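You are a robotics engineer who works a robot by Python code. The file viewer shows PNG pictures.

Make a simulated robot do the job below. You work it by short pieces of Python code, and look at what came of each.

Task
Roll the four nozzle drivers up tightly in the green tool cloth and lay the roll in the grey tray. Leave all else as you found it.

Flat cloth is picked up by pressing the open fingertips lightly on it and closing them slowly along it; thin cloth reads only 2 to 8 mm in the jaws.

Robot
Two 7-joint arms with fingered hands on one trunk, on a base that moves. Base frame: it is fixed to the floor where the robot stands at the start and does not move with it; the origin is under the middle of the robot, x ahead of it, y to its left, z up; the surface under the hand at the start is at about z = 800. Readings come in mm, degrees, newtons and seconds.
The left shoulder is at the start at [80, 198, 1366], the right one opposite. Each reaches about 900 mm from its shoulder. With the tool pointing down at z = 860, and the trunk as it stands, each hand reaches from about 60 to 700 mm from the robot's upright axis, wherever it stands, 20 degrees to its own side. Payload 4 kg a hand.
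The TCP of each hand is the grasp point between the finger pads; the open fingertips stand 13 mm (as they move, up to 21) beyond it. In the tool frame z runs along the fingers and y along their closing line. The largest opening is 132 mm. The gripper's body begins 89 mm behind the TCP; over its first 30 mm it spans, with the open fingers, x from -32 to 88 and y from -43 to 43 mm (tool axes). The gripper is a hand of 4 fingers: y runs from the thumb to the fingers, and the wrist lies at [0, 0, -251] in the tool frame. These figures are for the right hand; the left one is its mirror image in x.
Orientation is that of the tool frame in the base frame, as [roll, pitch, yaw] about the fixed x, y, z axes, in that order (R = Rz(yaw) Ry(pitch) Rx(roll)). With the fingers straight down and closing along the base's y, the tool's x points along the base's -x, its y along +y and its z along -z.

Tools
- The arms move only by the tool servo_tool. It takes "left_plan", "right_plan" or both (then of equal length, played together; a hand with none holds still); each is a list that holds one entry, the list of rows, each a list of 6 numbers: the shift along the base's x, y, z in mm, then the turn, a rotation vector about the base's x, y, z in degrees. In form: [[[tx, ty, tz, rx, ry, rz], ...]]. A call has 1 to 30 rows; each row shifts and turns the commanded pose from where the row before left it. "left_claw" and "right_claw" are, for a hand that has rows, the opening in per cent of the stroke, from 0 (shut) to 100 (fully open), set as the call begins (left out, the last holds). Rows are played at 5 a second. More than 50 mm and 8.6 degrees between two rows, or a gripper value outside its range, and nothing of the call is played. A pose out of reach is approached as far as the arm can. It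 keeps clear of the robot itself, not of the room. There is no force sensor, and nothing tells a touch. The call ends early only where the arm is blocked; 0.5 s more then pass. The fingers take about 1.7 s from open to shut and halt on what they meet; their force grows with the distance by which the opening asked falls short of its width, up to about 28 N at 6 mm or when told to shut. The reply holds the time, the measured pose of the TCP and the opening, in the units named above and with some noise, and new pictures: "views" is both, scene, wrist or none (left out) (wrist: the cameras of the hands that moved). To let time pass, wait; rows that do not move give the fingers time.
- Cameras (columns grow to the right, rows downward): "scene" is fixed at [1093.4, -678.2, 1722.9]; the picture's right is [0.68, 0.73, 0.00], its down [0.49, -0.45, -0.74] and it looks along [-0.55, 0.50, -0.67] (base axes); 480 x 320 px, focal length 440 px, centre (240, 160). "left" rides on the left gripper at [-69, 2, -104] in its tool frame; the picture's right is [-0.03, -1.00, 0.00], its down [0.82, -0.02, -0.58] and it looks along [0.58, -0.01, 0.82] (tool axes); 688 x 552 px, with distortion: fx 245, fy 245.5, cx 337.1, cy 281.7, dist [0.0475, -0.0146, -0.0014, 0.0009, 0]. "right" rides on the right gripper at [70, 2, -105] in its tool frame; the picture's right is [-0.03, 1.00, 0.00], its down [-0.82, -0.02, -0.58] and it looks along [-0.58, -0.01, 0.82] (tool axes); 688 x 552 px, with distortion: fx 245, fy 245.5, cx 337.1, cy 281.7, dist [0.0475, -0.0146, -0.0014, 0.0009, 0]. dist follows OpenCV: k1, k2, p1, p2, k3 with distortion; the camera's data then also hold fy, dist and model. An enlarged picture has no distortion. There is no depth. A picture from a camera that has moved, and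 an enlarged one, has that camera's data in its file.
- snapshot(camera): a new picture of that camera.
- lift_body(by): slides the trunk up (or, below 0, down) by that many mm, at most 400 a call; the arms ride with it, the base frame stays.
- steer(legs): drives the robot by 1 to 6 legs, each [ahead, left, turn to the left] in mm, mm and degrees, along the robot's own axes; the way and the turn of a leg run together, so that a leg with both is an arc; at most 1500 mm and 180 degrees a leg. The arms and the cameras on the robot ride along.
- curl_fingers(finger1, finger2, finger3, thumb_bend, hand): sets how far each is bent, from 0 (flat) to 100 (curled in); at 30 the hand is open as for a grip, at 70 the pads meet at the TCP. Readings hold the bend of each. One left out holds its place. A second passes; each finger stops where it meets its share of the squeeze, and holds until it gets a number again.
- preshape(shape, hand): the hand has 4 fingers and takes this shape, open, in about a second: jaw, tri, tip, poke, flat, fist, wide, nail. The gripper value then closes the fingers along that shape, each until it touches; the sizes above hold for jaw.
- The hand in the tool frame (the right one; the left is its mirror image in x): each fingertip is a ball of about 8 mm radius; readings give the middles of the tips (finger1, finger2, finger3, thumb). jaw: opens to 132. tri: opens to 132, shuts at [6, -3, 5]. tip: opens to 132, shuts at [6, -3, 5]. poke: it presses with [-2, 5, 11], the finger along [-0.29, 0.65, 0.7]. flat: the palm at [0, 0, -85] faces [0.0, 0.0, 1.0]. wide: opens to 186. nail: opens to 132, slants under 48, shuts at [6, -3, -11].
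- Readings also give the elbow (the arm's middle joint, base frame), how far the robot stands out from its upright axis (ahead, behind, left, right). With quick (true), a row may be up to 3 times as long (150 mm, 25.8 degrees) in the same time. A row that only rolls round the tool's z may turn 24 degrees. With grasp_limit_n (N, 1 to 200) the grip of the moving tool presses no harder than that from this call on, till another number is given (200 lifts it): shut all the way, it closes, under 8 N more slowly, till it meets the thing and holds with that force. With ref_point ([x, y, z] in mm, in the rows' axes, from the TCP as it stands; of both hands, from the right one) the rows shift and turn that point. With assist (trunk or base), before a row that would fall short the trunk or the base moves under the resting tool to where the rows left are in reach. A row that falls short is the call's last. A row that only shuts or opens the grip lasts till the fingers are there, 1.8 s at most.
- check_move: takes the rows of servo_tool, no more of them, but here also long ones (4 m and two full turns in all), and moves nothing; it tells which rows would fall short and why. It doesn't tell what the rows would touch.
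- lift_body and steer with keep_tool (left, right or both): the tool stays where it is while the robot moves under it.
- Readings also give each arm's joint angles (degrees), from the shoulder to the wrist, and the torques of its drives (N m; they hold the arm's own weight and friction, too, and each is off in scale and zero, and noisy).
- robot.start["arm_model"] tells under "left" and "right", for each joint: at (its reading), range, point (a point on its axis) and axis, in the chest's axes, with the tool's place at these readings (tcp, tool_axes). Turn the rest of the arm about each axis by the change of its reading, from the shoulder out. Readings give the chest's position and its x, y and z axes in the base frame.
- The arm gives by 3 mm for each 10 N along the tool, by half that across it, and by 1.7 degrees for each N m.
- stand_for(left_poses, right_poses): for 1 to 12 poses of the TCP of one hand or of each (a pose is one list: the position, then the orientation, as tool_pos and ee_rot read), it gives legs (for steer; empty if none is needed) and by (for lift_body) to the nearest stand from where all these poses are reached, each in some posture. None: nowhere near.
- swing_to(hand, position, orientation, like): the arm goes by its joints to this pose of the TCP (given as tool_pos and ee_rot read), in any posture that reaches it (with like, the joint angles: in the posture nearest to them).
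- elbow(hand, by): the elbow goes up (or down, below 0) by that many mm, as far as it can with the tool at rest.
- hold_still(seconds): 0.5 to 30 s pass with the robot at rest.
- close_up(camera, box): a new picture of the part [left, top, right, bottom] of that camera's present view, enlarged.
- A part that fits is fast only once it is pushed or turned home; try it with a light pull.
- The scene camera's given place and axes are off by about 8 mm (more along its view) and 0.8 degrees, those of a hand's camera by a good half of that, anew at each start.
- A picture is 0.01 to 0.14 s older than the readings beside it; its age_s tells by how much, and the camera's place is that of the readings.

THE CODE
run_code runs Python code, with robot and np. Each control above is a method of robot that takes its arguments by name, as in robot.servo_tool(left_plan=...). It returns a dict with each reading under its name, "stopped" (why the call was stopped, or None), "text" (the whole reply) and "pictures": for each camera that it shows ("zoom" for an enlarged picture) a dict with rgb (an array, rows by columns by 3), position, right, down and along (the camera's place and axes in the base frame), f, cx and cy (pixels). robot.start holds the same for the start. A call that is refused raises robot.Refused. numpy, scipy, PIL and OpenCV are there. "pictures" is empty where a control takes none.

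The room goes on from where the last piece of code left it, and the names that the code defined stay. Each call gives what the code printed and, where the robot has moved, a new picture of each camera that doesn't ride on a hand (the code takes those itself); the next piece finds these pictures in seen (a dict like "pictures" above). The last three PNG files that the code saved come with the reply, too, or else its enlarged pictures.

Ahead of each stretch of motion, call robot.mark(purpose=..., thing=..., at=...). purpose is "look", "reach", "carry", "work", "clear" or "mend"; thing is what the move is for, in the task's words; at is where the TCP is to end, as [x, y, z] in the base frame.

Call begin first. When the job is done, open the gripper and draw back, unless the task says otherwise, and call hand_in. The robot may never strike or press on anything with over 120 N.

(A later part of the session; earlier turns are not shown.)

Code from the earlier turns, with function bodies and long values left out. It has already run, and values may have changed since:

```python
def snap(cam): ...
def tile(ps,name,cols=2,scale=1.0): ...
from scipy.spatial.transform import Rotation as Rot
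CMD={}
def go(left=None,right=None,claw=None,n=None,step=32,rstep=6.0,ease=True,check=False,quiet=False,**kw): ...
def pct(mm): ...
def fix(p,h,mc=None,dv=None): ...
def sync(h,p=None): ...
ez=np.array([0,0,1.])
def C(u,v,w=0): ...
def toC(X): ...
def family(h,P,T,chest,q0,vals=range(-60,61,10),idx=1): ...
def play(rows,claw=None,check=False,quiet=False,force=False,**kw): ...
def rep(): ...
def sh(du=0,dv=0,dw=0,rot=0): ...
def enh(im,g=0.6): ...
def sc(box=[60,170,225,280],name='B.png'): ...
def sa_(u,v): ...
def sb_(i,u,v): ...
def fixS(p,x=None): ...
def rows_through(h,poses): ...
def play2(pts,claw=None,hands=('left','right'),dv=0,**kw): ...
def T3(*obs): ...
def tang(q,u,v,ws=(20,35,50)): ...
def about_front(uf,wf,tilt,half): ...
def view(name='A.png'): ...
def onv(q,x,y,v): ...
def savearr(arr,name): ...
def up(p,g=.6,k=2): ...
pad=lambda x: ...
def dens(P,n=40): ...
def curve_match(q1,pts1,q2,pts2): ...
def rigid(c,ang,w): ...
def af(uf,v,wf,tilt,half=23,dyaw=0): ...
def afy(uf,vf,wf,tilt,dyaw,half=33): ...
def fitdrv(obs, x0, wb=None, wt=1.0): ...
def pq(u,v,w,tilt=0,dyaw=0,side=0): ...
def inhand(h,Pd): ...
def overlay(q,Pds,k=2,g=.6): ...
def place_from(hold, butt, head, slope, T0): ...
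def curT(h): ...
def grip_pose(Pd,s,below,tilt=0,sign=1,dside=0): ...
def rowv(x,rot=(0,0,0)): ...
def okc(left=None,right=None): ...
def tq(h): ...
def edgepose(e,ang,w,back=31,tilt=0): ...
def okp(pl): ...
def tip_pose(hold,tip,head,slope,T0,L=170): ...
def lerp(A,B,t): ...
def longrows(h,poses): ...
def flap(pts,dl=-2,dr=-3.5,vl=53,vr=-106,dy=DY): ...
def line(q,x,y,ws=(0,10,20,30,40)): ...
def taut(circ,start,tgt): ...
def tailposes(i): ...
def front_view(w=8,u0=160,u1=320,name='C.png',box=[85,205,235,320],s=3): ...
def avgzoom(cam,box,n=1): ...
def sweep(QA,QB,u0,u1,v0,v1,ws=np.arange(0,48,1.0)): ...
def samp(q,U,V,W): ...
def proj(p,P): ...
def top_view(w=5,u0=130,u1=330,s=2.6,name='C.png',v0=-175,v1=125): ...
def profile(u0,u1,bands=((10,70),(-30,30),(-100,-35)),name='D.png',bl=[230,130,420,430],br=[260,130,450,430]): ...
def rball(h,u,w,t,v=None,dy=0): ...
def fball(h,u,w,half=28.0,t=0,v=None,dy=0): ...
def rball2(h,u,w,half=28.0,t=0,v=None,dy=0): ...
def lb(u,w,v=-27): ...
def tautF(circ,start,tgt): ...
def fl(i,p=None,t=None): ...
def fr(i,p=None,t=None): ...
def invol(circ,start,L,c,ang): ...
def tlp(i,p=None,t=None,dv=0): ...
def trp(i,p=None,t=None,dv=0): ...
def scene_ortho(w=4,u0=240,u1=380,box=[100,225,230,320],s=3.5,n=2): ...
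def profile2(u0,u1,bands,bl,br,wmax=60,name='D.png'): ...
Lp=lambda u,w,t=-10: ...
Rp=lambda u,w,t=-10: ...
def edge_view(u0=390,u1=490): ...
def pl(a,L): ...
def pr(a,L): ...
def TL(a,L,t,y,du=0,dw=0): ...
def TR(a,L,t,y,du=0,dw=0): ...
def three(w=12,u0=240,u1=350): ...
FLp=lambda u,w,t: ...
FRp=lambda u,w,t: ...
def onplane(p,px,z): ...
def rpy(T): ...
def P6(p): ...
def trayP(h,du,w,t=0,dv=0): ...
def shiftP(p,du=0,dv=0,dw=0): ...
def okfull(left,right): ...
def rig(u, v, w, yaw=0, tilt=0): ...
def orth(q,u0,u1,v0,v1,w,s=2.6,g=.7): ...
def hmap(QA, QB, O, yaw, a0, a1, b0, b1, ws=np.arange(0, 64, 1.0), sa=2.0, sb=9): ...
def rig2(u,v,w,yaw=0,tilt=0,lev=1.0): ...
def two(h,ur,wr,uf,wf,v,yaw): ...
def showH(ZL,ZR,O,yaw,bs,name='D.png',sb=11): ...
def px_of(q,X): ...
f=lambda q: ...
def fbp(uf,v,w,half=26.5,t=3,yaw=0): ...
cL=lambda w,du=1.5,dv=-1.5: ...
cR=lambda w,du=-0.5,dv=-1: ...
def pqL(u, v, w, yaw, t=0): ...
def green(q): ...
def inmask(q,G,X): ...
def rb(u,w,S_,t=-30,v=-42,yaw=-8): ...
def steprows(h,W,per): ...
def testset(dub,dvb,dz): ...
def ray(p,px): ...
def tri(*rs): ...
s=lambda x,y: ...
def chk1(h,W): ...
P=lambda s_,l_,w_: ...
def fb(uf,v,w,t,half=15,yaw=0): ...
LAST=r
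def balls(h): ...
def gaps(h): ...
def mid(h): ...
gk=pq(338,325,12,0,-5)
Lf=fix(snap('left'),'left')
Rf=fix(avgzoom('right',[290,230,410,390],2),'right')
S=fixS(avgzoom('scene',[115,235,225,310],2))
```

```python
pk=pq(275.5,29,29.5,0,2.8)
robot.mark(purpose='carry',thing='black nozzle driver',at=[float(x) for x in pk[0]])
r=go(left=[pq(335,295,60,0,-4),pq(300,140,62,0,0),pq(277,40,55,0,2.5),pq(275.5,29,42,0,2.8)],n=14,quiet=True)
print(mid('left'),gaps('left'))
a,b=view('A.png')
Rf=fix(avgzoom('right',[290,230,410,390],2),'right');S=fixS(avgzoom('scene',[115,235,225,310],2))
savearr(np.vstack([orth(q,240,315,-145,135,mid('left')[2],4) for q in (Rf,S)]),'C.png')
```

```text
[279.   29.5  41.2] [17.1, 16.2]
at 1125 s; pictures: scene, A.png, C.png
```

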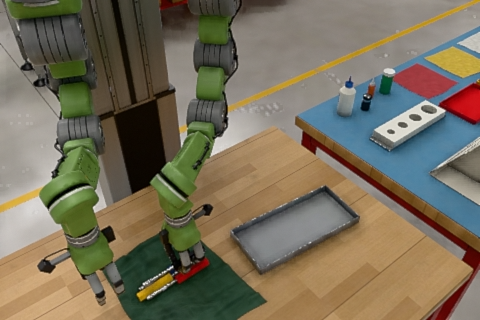

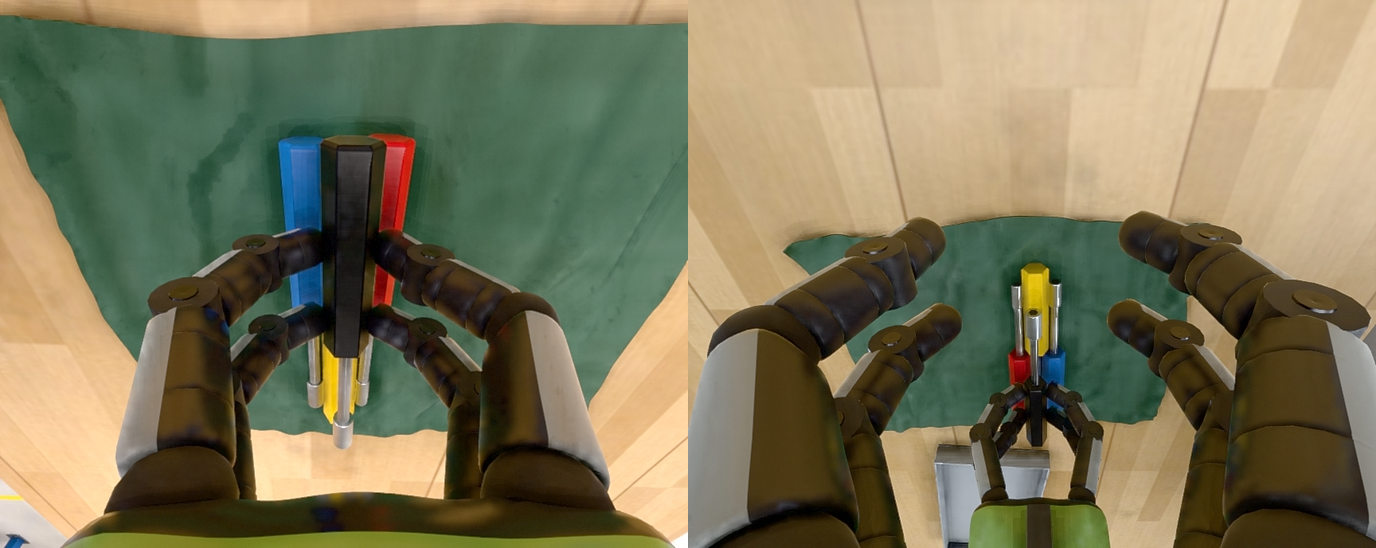

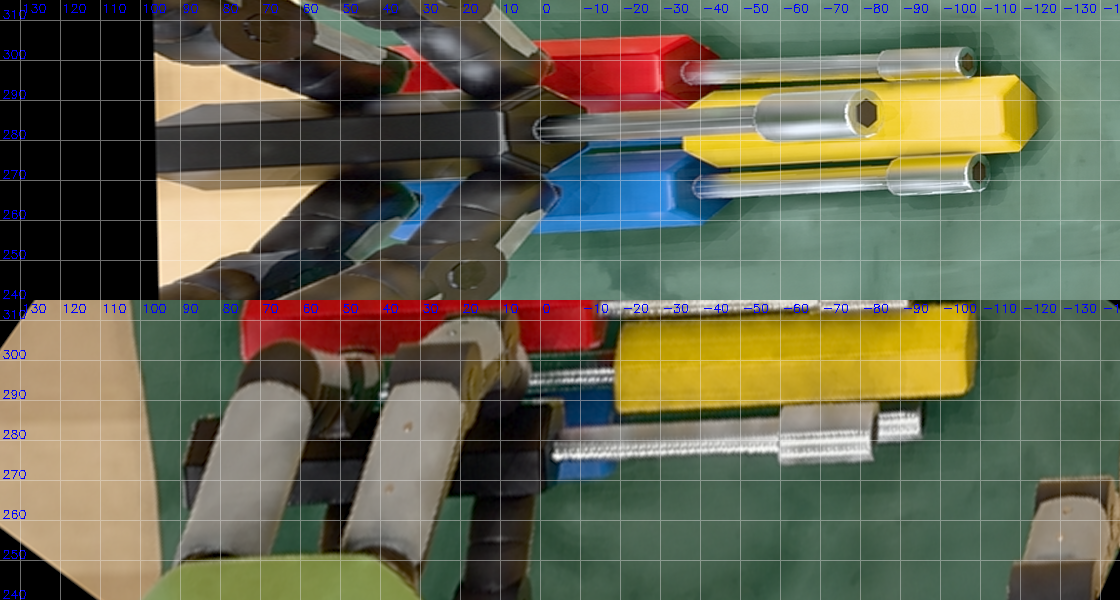

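```python
r=go(left=[pq(273.7,26,30,0,2.8)],n=4,quiet=True)
print(mid('left'),gaps('left'))
r=play({'left':[sh(),sh(0,0,0.5),sh(0,0,0.5),sh(),sh()]},claw={'left':pct(33)},quiet=True)
print(mid('left'),gaps('left'))
a,b=view('A.png')
Rf=fix(avgzoom('right',[290,230,410,390],2),'right');S=fixS(avgzoom('scene',[115,235,225,310],2))
savearr(np.vstack([orth(q,240,315,-145,135,22,4) for q in (Rf,S)]),'C.png')
```

```text
[276.7  25.2  29.8] [17.1, 16.2]
[275.5  26.   30.4] [32.3, 31.1]
at 1128 s; pictures: scene, A.png, C.png
```

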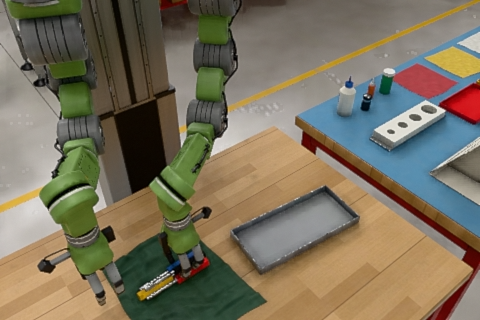

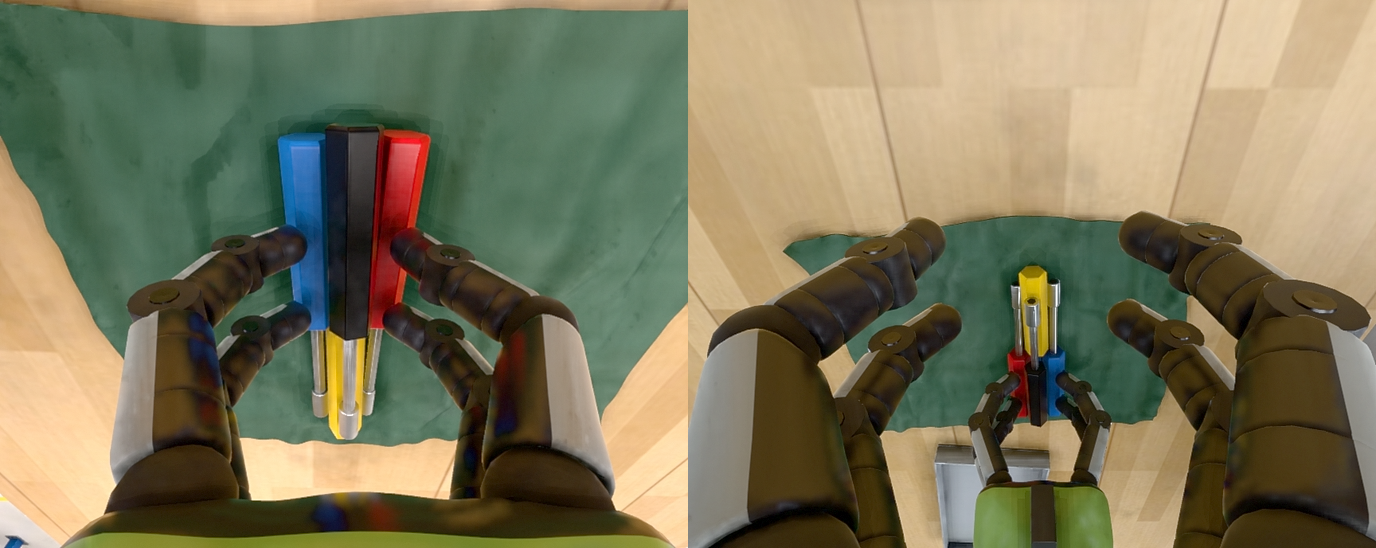

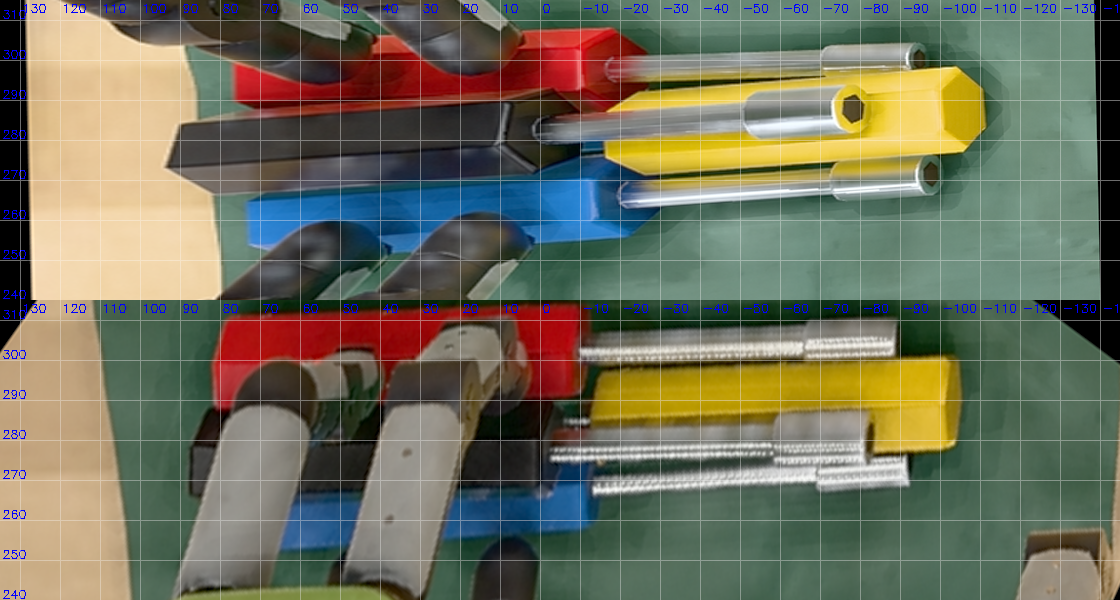

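```python
zl=fix(avgzoom('left',[270,120,420,400],2),'left')
savearr(np.vstack([orth(zl,240,315,-145,135,w_,4) for w_ in (10.5,25)]),'C.png')
zr=fix(avgzoom('right',[300,240,390,385],3),'right')
tile([enh(zl['rgb'].clip(0,255),.6).astype(np.uint8),enh(zr['rgb'].clip(0,255),.6).astype(np.uint8)],'A.png')
```

```text
at 1128 s; pictures: C.png, A.png
```

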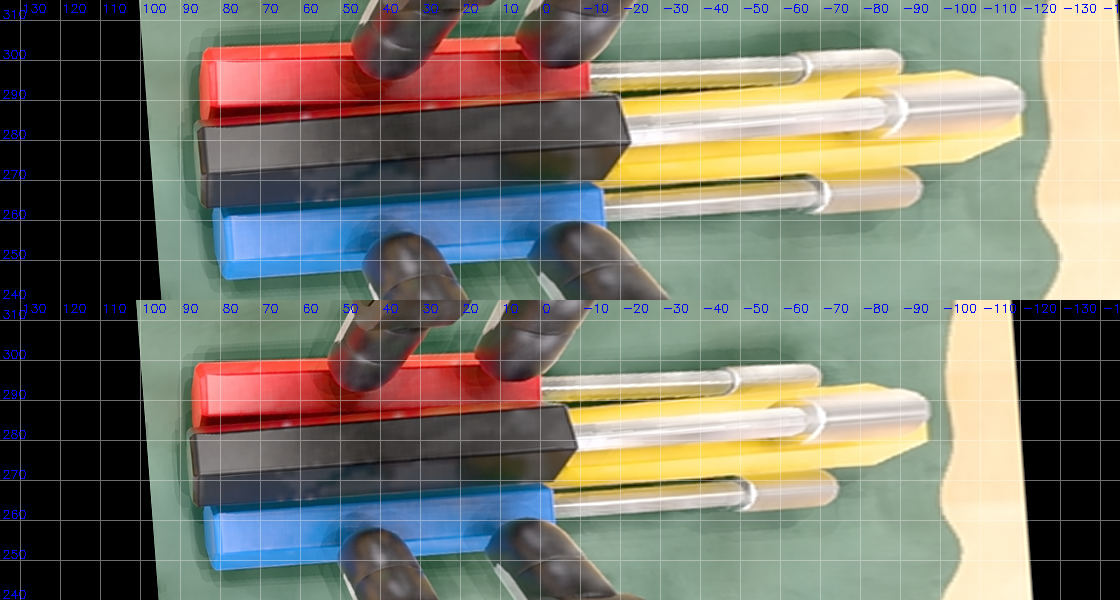

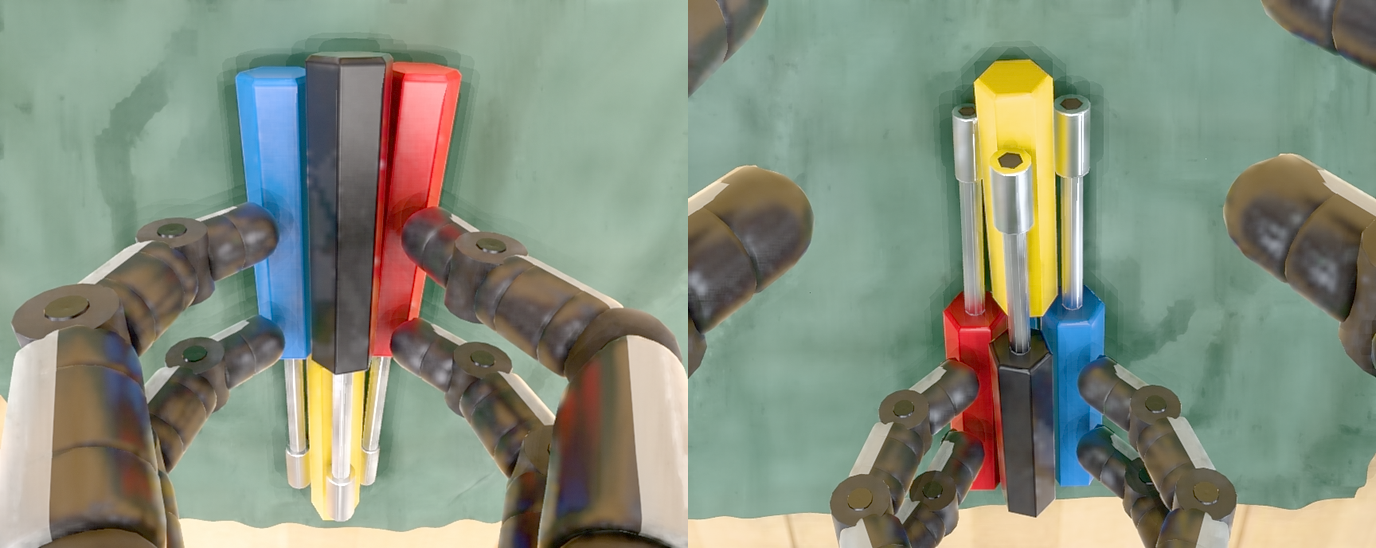

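```python
rep()
print(LAST.keys())
sc([40,140,260,300])
view()
```

```text
left tcp [275.1  25.8  35.6] cmd [273.7  26.   36.2] open 32.6 tips [[252.0, 7.0, 30.0], [251.0, 43.0, 30.0], [300.0, 9.0, 31.0], [298.0, 45.0, 31.0]] tq [12.36, 11.69, 5.57]
right tcp [ 288.4 -168.1  140.8] cmd [ 288.  -168.   140.2] open 59.1 tips [[252.0, -187.0, 135.0], [249.0, -152.0, 135.0], [327.0, -185.0, 135.0], [325.0, -148.0, 136.0]] tq [5.81, 12.59, 5.48]
dict_keys(['stopped', 'text', 't', 'left_tool_pos', 'left_ee_rot', 'left_opening', 'left_shape', 'left_bend', 'left_fingertips', 'left_joint angles', 'left_joint torques', 'left_elbow', 'right_tool_pos', 'right_ee_rot', 'right_opening', 'right_shape', 'right_bend', 'right_fingertips', 'right_joint angles', 'right_joint torques', 'right_elbow', "left joints allow a turn about the tool's z of", 'trunk travel left (down, up)', 'robot x, y, heading', 'stands out', 'chest position', 'chest axes', 'pictures'])
at 1128 s; pictures: B.png, A.png
```

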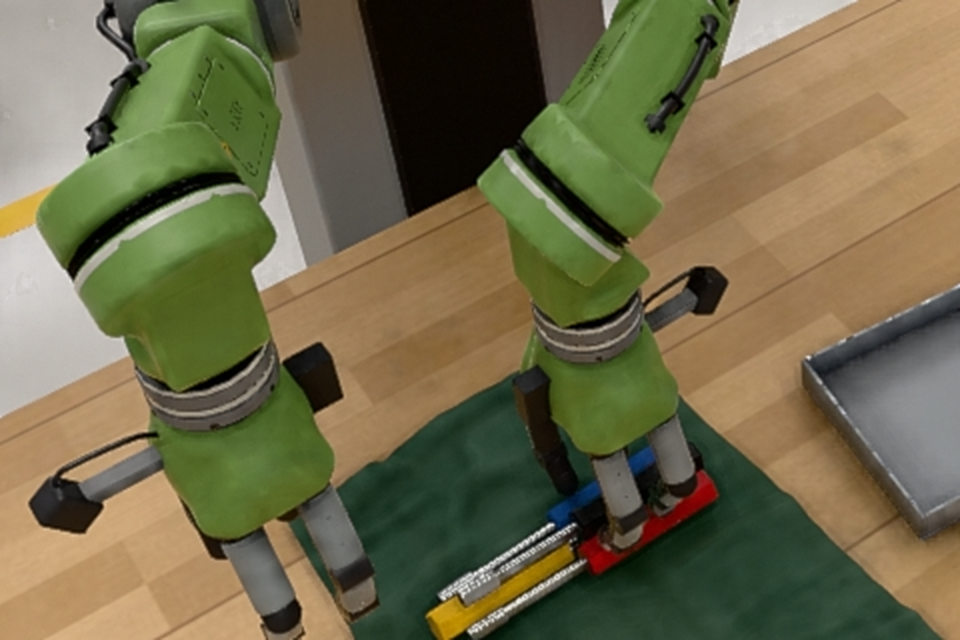

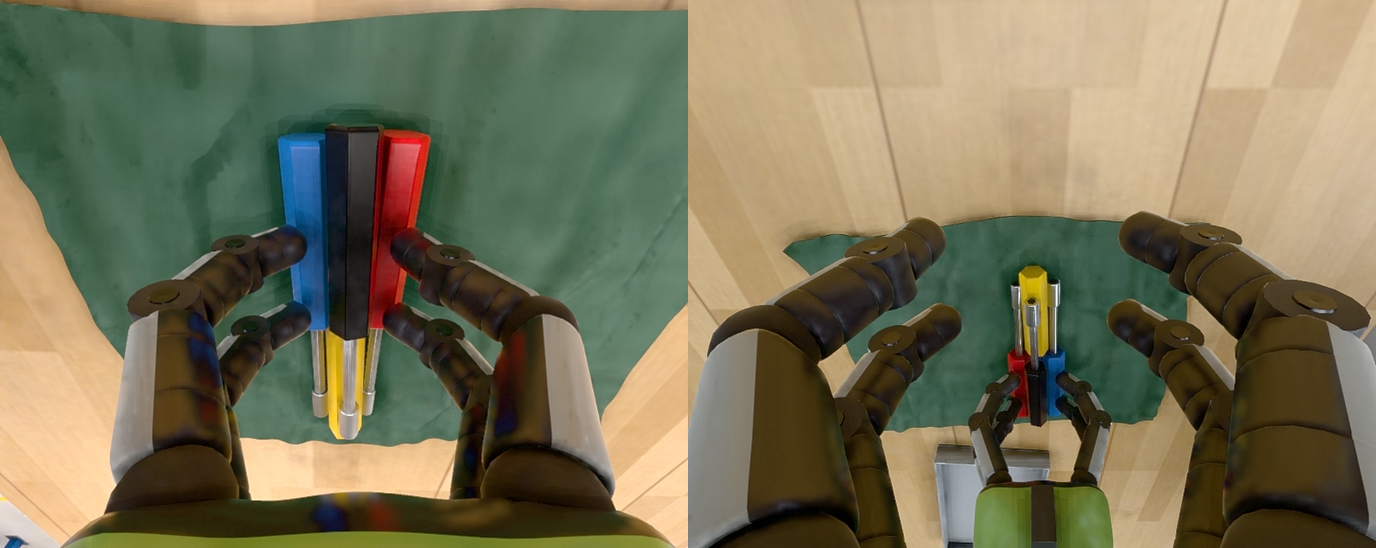

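```python
robot.mark(purpose='clear',thing='black nozzle driver',at=[float(x) for x in CMD['left'][0]+35*ez])
r=robot.lift_body(by=35);LAST=r;print(r['stopped'],r['chest position'],r['trunk travel left (down, up)'])
for h in CMD: CMD[h]=(CMD[h][0]+35*ez,CMD[h][1])
sync('left');sync('right');rep()
print(okc([pq(215,48,70,0,2),pq(158,60,45,0,1)],[pq(215,-100,100,0,4),pq(168,-65,45,0,6)]))
print(okc([pq(215,48,70,0,2),pq(158,60,45,0,1),pq(156,60,6,0,1)],[pq(215,-100,100,0,4),pq(168,-65,45,0,6),pq(164,-65,6,0,6)]))
```

```text
None [156.2, -184.2, 1364.7] [-772.0, 68.0]
left sync by [ 2.5  0.5 -1.1]
right sync by [ 1.1 -0.4  0.2]
left tcp [276.   26.6  70.6] cmd [276.2  26.8  70.1] open 32.6 tips [[253.0, 8.0, 65.0], [252.0, 43.0, 65.0], [301.0, 10.0, 66.0], [299.0, 46.0, 66.0]] tq [11.36, 12.21, 5.7]
right tcp [ 288.7 -166.8  175. ] cmd [ 289.2 -168.3  175.4] open 59.1 tips [[252.0, -186.0, 170.0], [249.0, -151.0, 169.0], [327.0, -183.0, 170.0], [325.0, -147.0, 170.0]] tq [5.27, 12.32, 4.7]
ok
ok
at 1129 s; pictures: scene
```

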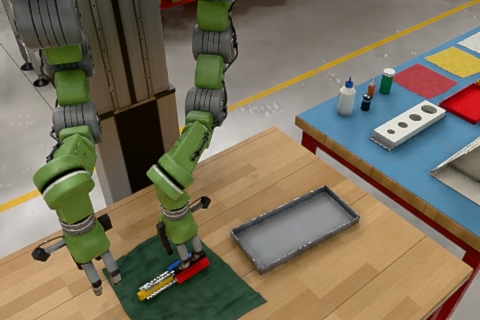

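```python
robot.mark(purpose='reach',thing='near edge of the green tool cloth',at=[float(x) for x in C(158,60,8)])
r=go(left=[pq(215,48,66,0,2),pq(160,60,36,0,1)],right=[pq(215,-100,100,0,4),pq(169,-65,36,0,6)],claw={'left':pct(31),'right':pct(31)},quiet=True)
print(r['stopped']);rep()
Lf,Rf=top_view(w=1,u0=100,u1=330,s=2.8,v0=-175,v1=150)
view()
```

```text
left pos [ 505.3 -337.1  870.1] err [ 87.9 -35.   28.7] rot err [-0.  -0.4  1.2] open 31.3 
  tips [[-18.0, 23.0, 5.5], [18.2, 22.9, 5.4], [17.7, -24.3, 4.9], [-18.4, -22.7, 5.4]] 
  q [-48.8, -1.3, 35.2, 71.8, 130.4, 133.2, 1.0] elbow [320.2, -86.8, 1076.0]
right pos [ 497.6 -512.7  952.4] err [ 84.3 -85.4 111. ] rot err [ 0.1 -0.1 -2.6] open 21.6 
  tips [[17.9, 3.2, -1.6], [-18.3, 6.5, -0.8], [-18.3, -6.1, -1.0], [17.8, -10.0, 0.4]] 
  q [19.1, -41.3, 74.0, 81.4, 117.6, 150.7, -84.0] elbow [226.2, -390.0, 1111.2]
t 1130.6 stopped stopped in row 4 (right hand): the arm was blocked (arm near the robot's body); the commanded pose is now the measured one chest [156.9, -185.1, 1363.1] base [154.9, -182.8, -5.0]
t: 1130.6
left_tool_pos: [505.3, -337.1, 870.1]
left_ee_rot: [-179.6, 0.0, -93.8]
left_opening: 31.3
left_shape: jaw
left_bend: [61.0, 61.0, 61.0, 61.0]
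left_fingertips: [[-18.0, 23.0, 5.5], [18.2, 22.9, 5.4], [17.7, -24.3, 4.9], [-18.4, -22.7, 5.4]]
left_joint angles: [-48.8, -1.3, 35.2, 71.8, 130.4, 133.2, 1.0]
left_joint torques: [-0.86, 10.27, 11.95, 5.68, -0.13, 0.13, -0.06]
left_elbow: [320.2, -86.8, 1076.0]
right_tool_pos: [497.6, -512.7, 952.4]
right_ee_rot: [-179.9, 0.1, -92.6]
right_opening: 21.6
right_shape: jaw
right_bend: [73.0, 72.0, 72.0, 64.0]
right_fingertips: [[17.9, 3.2, -1.6], [-18.3, 6.5, -0.8], [-18.3, -6.1, -1.0], [17.8, -10.0, 0.4]]
right_joint angles: [19.1, -41.3, 74.0, 81.4, 117.6, 150.7, -84.0]
right_joint torques: [0.26, 3.36, 11.57, 5.11, -0.12, 0.1, 0.17]
right_elbow: [226.2, -390.0, 1111.2]
left joints allow a turn about the tool's z of: [180.0, -170.0]
right joints allow a turn about the tool's z of: [260.0, 0.0]
trunk travel left (down, up): [-772.0, 68.0]
robot x, y, heading: [154.9, -182.8, -5.0]
stands out: [430.0, 275.0, 291.0, 393.0]
chest position: [156.9, -185.1, 1363.1]
chest axes: [[0.9961, -0.088, -0.0024], [0.088, 0.9961, 0.0016], [0.0023, -0.0018, 1.0]]
stopped in row 4 (right hand): the arm was blocked (arm near the robot's body); the commanded pose is now the measured one
Traceback (most recent call last):
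  File "code8", line 49, in go
    return play(rows,claw,check,quiet,**kw)
  File "code61", line 10, in play
    return _play2(rows,claw,False,quiet,**kw)
  File "code46", line 4, in play
    r=_play(rows,claw,check,quiet,**kw)
  File "code8", line 43, in play
    if r['stopped']: print(r['text']); raise RuntimeError('stopped')
                                       ^^^^^^^^^^^^^^^^^^^^^^^^^^^^^
RuntimeError: stopped
at 1131 s; pictures: scene
```

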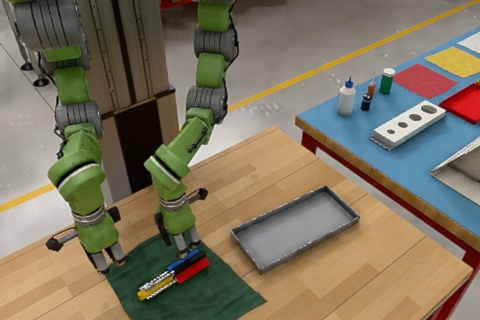

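```python
am=robot.start['arm_model']
for h in ('left','right'):
    print(h)
    for k,v in am[h].items(): print(k,v)
print(LAST['right_joint angles'],LAST['left_joint angles'])
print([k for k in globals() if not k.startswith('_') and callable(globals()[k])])
sc([20,20,260,300])
```

```text
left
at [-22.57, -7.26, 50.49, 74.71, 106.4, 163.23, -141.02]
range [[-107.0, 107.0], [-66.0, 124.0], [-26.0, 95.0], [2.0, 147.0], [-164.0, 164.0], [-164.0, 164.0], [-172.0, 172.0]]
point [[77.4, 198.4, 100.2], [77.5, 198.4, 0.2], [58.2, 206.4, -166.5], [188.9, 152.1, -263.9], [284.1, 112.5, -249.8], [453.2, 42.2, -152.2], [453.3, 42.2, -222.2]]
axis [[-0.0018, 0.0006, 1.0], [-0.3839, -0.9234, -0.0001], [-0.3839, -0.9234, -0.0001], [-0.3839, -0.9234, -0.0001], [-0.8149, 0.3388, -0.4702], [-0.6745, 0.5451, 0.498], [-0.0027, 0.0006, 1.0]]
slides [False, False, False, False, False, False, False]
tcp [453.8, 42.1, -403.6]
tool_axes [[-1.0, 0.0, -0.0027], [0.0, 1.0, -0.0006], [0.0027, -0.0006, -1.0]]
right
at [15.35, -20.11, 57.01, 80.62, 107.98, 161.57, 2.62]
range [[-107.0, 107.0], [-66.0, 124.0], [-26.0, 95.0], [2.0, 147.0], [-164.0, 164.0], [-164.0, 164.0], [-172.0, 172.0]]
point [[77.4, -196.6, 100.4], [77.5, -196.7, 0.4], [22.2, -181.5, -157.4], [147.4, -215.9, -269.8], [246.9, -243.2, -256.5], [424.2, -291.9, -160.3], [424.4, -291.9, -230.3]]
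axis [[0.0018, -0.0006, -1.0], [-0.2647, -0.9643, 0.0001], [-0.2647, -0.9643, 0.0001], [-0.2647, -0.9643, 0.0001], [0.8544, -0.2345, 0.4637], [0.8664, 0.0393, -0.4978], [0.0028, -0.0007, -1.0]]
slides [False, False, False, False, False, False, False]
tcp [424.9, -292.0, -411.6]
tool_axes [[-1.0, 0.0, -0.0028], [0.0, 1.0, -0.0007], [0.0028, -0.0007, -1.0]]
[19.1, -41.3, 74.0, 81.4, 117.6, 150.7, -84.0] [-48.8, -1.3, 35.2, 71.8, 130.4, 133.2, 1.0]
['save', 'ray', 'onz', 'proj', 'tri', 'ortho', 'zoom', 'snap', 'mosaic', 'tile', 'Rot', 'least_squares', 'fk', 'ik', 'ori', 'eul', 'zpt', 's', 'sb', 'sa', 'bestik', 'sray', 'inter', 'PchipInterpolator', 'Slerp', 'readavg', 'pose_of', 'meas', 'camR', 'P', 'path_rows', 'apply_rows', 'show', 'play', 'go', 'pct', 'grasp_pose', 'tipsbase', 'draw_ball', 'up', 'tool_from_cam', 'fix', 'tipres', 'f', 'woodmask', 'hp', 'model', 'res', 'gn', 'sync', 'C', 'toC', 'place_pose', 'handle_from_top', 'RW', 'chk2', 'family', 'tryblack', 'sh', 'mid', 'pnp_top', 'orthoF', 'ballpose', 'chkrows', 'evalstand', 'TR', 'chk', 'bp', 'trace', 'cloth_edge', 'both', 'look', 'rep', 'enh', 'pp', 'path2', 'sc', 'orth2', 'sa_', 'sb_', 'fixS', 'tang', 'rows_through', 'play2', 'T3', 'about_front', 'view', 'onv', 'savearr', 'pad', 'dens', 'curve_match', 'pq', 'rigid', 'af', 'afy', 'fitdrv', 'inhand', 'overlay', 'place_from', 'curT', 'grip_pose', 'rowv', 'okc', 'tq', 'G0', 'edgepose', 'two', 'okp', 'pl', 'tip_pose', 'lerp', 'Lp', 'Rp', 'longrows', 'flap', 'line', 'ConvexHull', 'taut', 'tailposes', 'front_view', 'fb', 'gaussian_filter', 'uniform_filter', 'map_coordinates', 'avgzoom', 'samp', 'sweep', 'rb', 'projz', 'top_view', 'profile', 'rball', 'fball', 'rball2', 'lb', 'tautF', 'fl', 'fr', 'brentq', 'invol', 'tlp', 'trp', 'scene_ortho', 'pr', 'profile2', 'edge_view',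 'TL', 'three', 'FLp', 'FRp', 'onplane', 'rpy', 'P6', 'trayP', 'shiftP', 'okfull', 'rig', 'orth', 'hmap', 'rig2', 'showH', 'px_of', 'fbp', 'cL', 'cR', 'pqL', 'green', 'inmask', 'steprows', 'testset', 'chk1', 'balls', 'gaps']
at 1131 s; pictures: B.png
```

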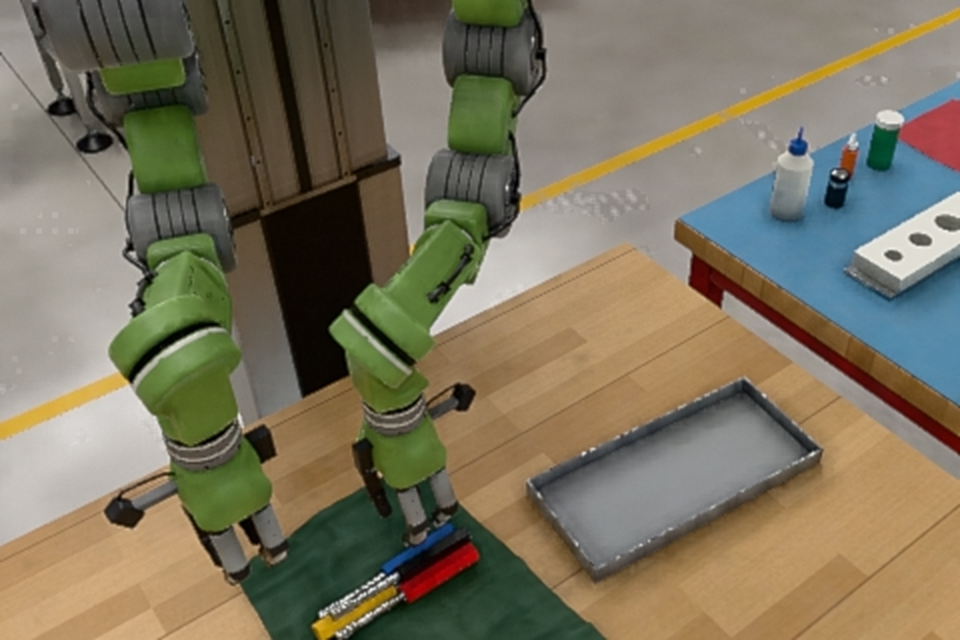

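```python
sync('left');sync('right')
Rb=Rot.from_euler('z',-5,degrees=True).as_matrix()
chest=np.array(LAST['chest position'])
print('now');family('right',*CMD['right'],chest,LAST['right_joint angles'],range(-50,21,10))
print('pinch');family('right',*pq(166,-65,7,0,6),chest,LAST['right_joint angles'],range(-50,21,10))
print('swing top');family('right',*pq(235,-65,85,10,6),chest,LAST['right_joint angles'],range(-50,21,10))
print('left now');family('left',*CMD['left'],chest,LAST['left_joint angles'],range(-40,21,10))
print('left pinch');family('left',*pq(157,60,7,0,1),chest,LAST['left_joint angles'],range(-40,21,10))
print(chest)
```

```text
left sync by [ 87.9 -33.7  29.2]
right sync by [ 81.6 -85.4 111.9]
now
-50 [ 19. -50.  88.  70. 128. 138. -74.] [[100, -335, 1255], [219, -389, 1144], [314, -432, 1140], [494, -513, 1205]]
-40 [ 19. -40.  72.  83. 117. 152. -85.] [[119, -344, 1235], [227, -392, 1111], [322, -435, 1118], [494, -513, 1205]]
pinch
-50 [  6. -50.  44.  99. 143. 114. -49.] [[91, -362, 1255], [110, -366, 1085], [207, -386, 1053], [410, -427, 1064]]
-40 [  6. -40.  27. 110. 139. 120. -52.] [[111, -367, 1235], [109, -366, 1063], [208, -386, 1039], [410, -427, 1064]]
-30 [  6. -30.   9. 120. 137. 124. -55.] [[135, -371, 1218], [110, -366, 1048], [210, -386, 1029], [410, -427, 1064]]
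-20 [  6. -20. -10. 131. 136. 126. -56.] [[161, -377, 1206], [110, -366, 1042], [211, -387, 1025], [410, -427, 1064]]
swing top
-50 [  4. -50.  88.  58. 129. 133. -58.] [[90, -369, 1255], [220, -388, 1145], [319, -403, 1118], [524, -434, 1138]]
-40 [  4. -40.  69.  74. 118. 148. -70.] [[111, -372, 1235], [221, -389, 1105], [324, -404, 1091], [523, -434, 1138]]
left now
-10 [-49. -10.  56.  53. 137. 123.   7.] [[234, 29, 1198], [321, -88, 1107], [382, -171, 1088], [503, -336, 1122]]
0 [-49.  -0.  32.  74. 130. 134.   0.] [[252, 6, 1195], [323, -91, 1073], [385, -175, 1065], [503, -336, 1122]]
10 [-49.  10.  11.  88. 126. 140.  -4.] [[269, -18, 1198], [325, -94, 1055], [387, -178, 1053], [503, -336, 1122]]
20 [-49.  20.  -9.  99. 124. 143.  -6.] [[286, -41, 1206], [326, -95, 1048], [388, -179, 1049], [503, -336, 1122]]
left pinch
-30 [-57. -30.  65.  54. 145. 109.  22.] [[212, 80, 1218], [272, -32, 1102], [317, -118, 1065], [414, -302, 1064]]
-20 [-57. -20.  43.  74. 140. 119.  17.] [[225, 56, 1205], [271, -30, 1064], [318, -120, 1040], [414, -302, 1064]]
-10 [-57. -10.  22.  89. 136. 126.  13.] [[238, 31, 1198], [271, -31, 1041], [319, -122, 1024], [414, -302, 1064]]
0 [-57.   0.   2. 101. 133. 130.  10.] [[252, 6, 1195], [272, -32, 1029], [320, -123, 1016], [414, -302, 1064]]
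10 [-57.  10. -18. 111. 133. 130.  10.] [[265, -20, 1198], [272, -32, 1027], [320, -124, 1015], [414, -302, 1064]]
[ 156.9 -185.1 1363.1]
at 1131 s; pictures: none, as the robot has not moved
```

```python
print(np.round(toC(CMD['left'][0]),1),np.round(toC(CMD['right'][0]),1))
robot.mark(purpose='reach',thing='near edge of the green tool cloth',at=[float(x) for x in C(158,60,8)])
r=go(left=[pq(232,50,64,0,2),pq(200,58,58,0,1.5),pq(160,60,36,0,1)],right=[pq(262,-100,95,0,4),pq(220,-70,60,0,5),pq(169,-65,36,0,6)],claw={'left':pct(31),'right':pct(31)},quiet=True,step=28)
print(r['stopped']);rep();print(LAST['right_joint angles'],LAST['right_bend'])
Lf,Rf=top_view(w=1,u0=100,u1=330,s=2.8,v0=-175,v1=150)
view()
```

```text
[251.   35.7  70.4] [ 259.1 -141.4  153.1]
None
left tcp [156.4  61.1  41. ] cmd [160.   60.   41.2] open 31.3 tips [[134.0, 42.0, 36.0], [133.0, 79.0, 36.0], [181.0, 44.0, 36.0], [179.0, 80.0, 36.0]] tq [7.27, 10.57, 5.65]
right tcp [169.6 -64.6  42.1] cmd [169.  -65.   41.2] open 30.4 tips [[145.0, -49.0, 37.0], [149.0, -84.0, 37.0], [194.0, -80.0, 37.0], [190.0, -45.0, 37.0]] tq [-0.18, 8.11, 5.46]
[6.4, -48.6, 43.2, 104.8, 137.1, 123.4, -54.3] [61.0, 61.0, 61.0, 61.0]
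at 1134 s; pictures: scene, C.png, A.png
```

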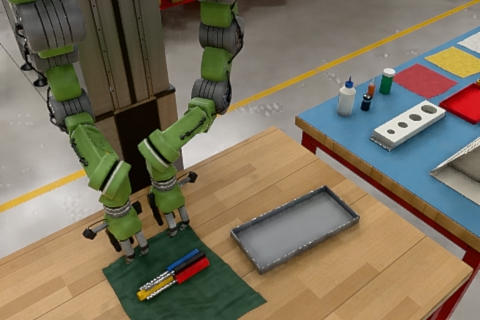

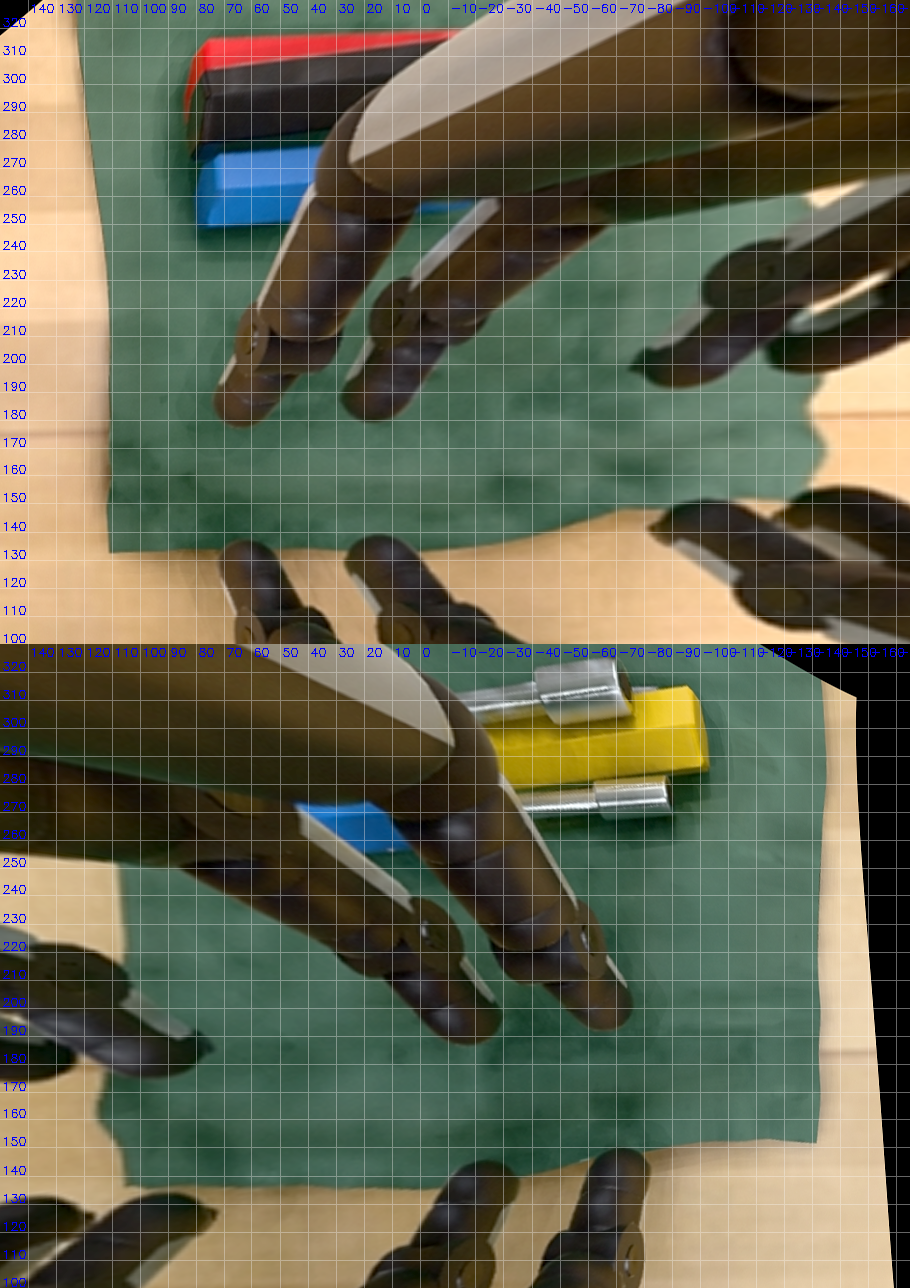

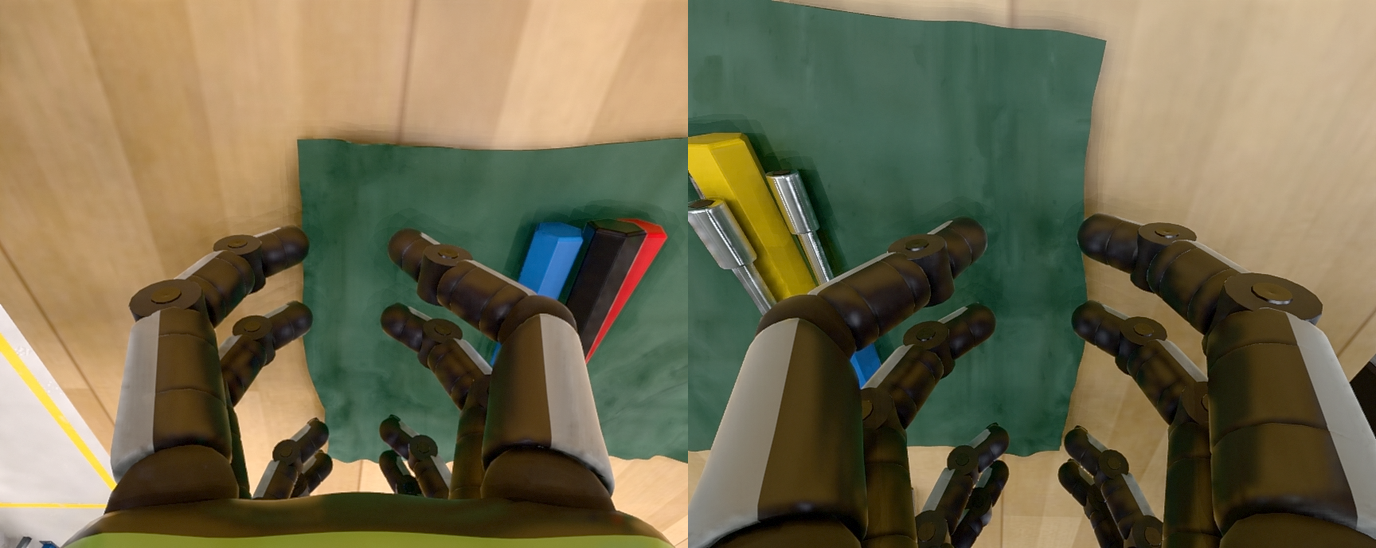

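```python
r=robot.elbow(hand='right',by=-18);LAST=r;print(r['stopped'],r['right_joint angles'])
r=go(left=[pq(162,60,7,0,1)],right=[pq(170,-65,6.2,0,7)],quiet=True,step=12)
rep()
robot.mark(purpose='work',thing='pinch the near edge of the green tool cloth',at=[float(x) for x in C(175,60,12)])
rows=[sh(5),sh(5),sh(3)]+[sh()]*4
r=play({'left':rows,'right':rows},claw={'left':0,'right':0},quiet=True,grasp_limit_n=14)
rep();print(gaps('left'),gaps('right'))
view()
```

```text
None [6.4, -45.7, 38.5, 108.5, 135.3, 126.3, -56.1]
left tcp [160.5  60.5  14.1] cmd [162.   60.   12.2] open 31.3 tips [[138.0, 42.0, 9.0], [137.0, 78.0, 9.0], [183.0, 79.0, 9.0], [185.0, 43.0, 9.0]] tq [5.99, 9.23, 5.29]
right tcp [170.1 -61.   14.6] cmd [170.  -65.   11.4] open 30.9 tips [[149.0, -81.0, 10.0], [145.0, -46.0, 10.0], [190.0, -41.0, 10.0], [195.0, -76.0, 10.0]] tq [-1.88, 5.15, 2.98]
left tcp [173.8  63.   16.5] cmd [175.   60.   12.2] open 0.3 tips [[165.0, 81.0, 11.0], [167.0, 45.0, 10.0], [181.0, 46.0, 9.0], [177.0, 81.0, 11.0]] tq [4.54, 7.66, 3.56]
right tcp [184.9 -61.6  15.4] cmd [183.  -65.   11.4] open 0.0 tips [[173.0, -45.0, 9.0], [176.0, -81.0, 9.0], [192.0, -79.0, 9.0], [189.0, -43.0, 9.0]] tq [-1.88, 4.83, 3.04]
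[-1.6, -3.7] [0.0, -0.1]
at 1138 s; pictures: scene, A.png
```

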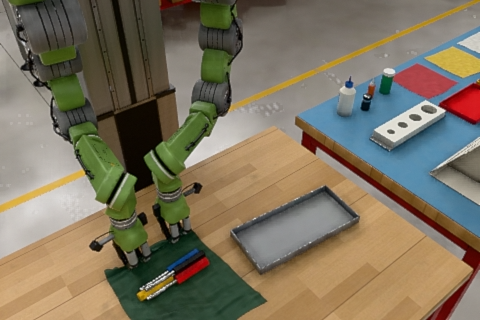

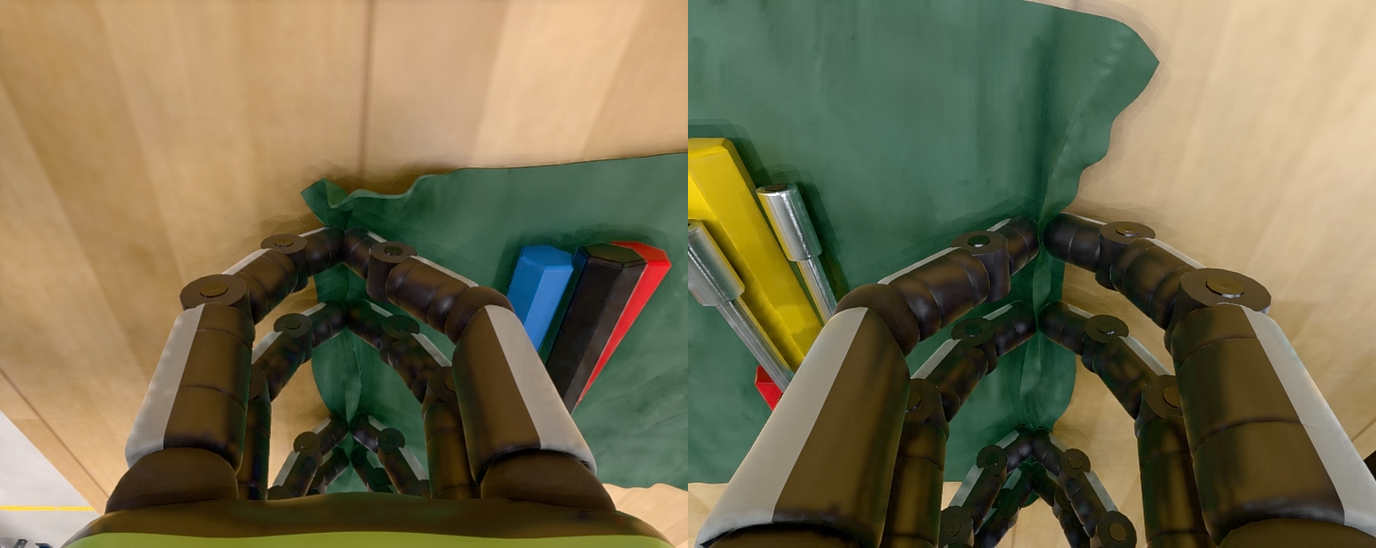

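```python
a=avgzoom('left',[280,170,400,330],2);b=avgzoom('right',[280,170,400,330],2)
tile([enh(a['rgb'],.6),enh(b['rgb'],.6)],'A.png')
print(LAST['left_fingertips'],LAST['left_bend'],LAST['right_fingertips'],LAST['right_bend'])
sc([85,205,215,295])
```

```text
[[-17.9, 8.4, 5.8], [17.8, 7.3, 6.9], [17.5, -7.1, 7.4], [-17.7, -3.9, 5.8]] [70.0, 70.0, 70.0, 70.0] [[17.8, 11.3, 6.1], [-18.3, 9.7, 6.4], [-17.8, -6.2, 6.0], [18.4, -4.7, 6.1]] [68.0, 69.0, 70.0, 70.0]
at 1138 s; pictures: A.png, B.png
```

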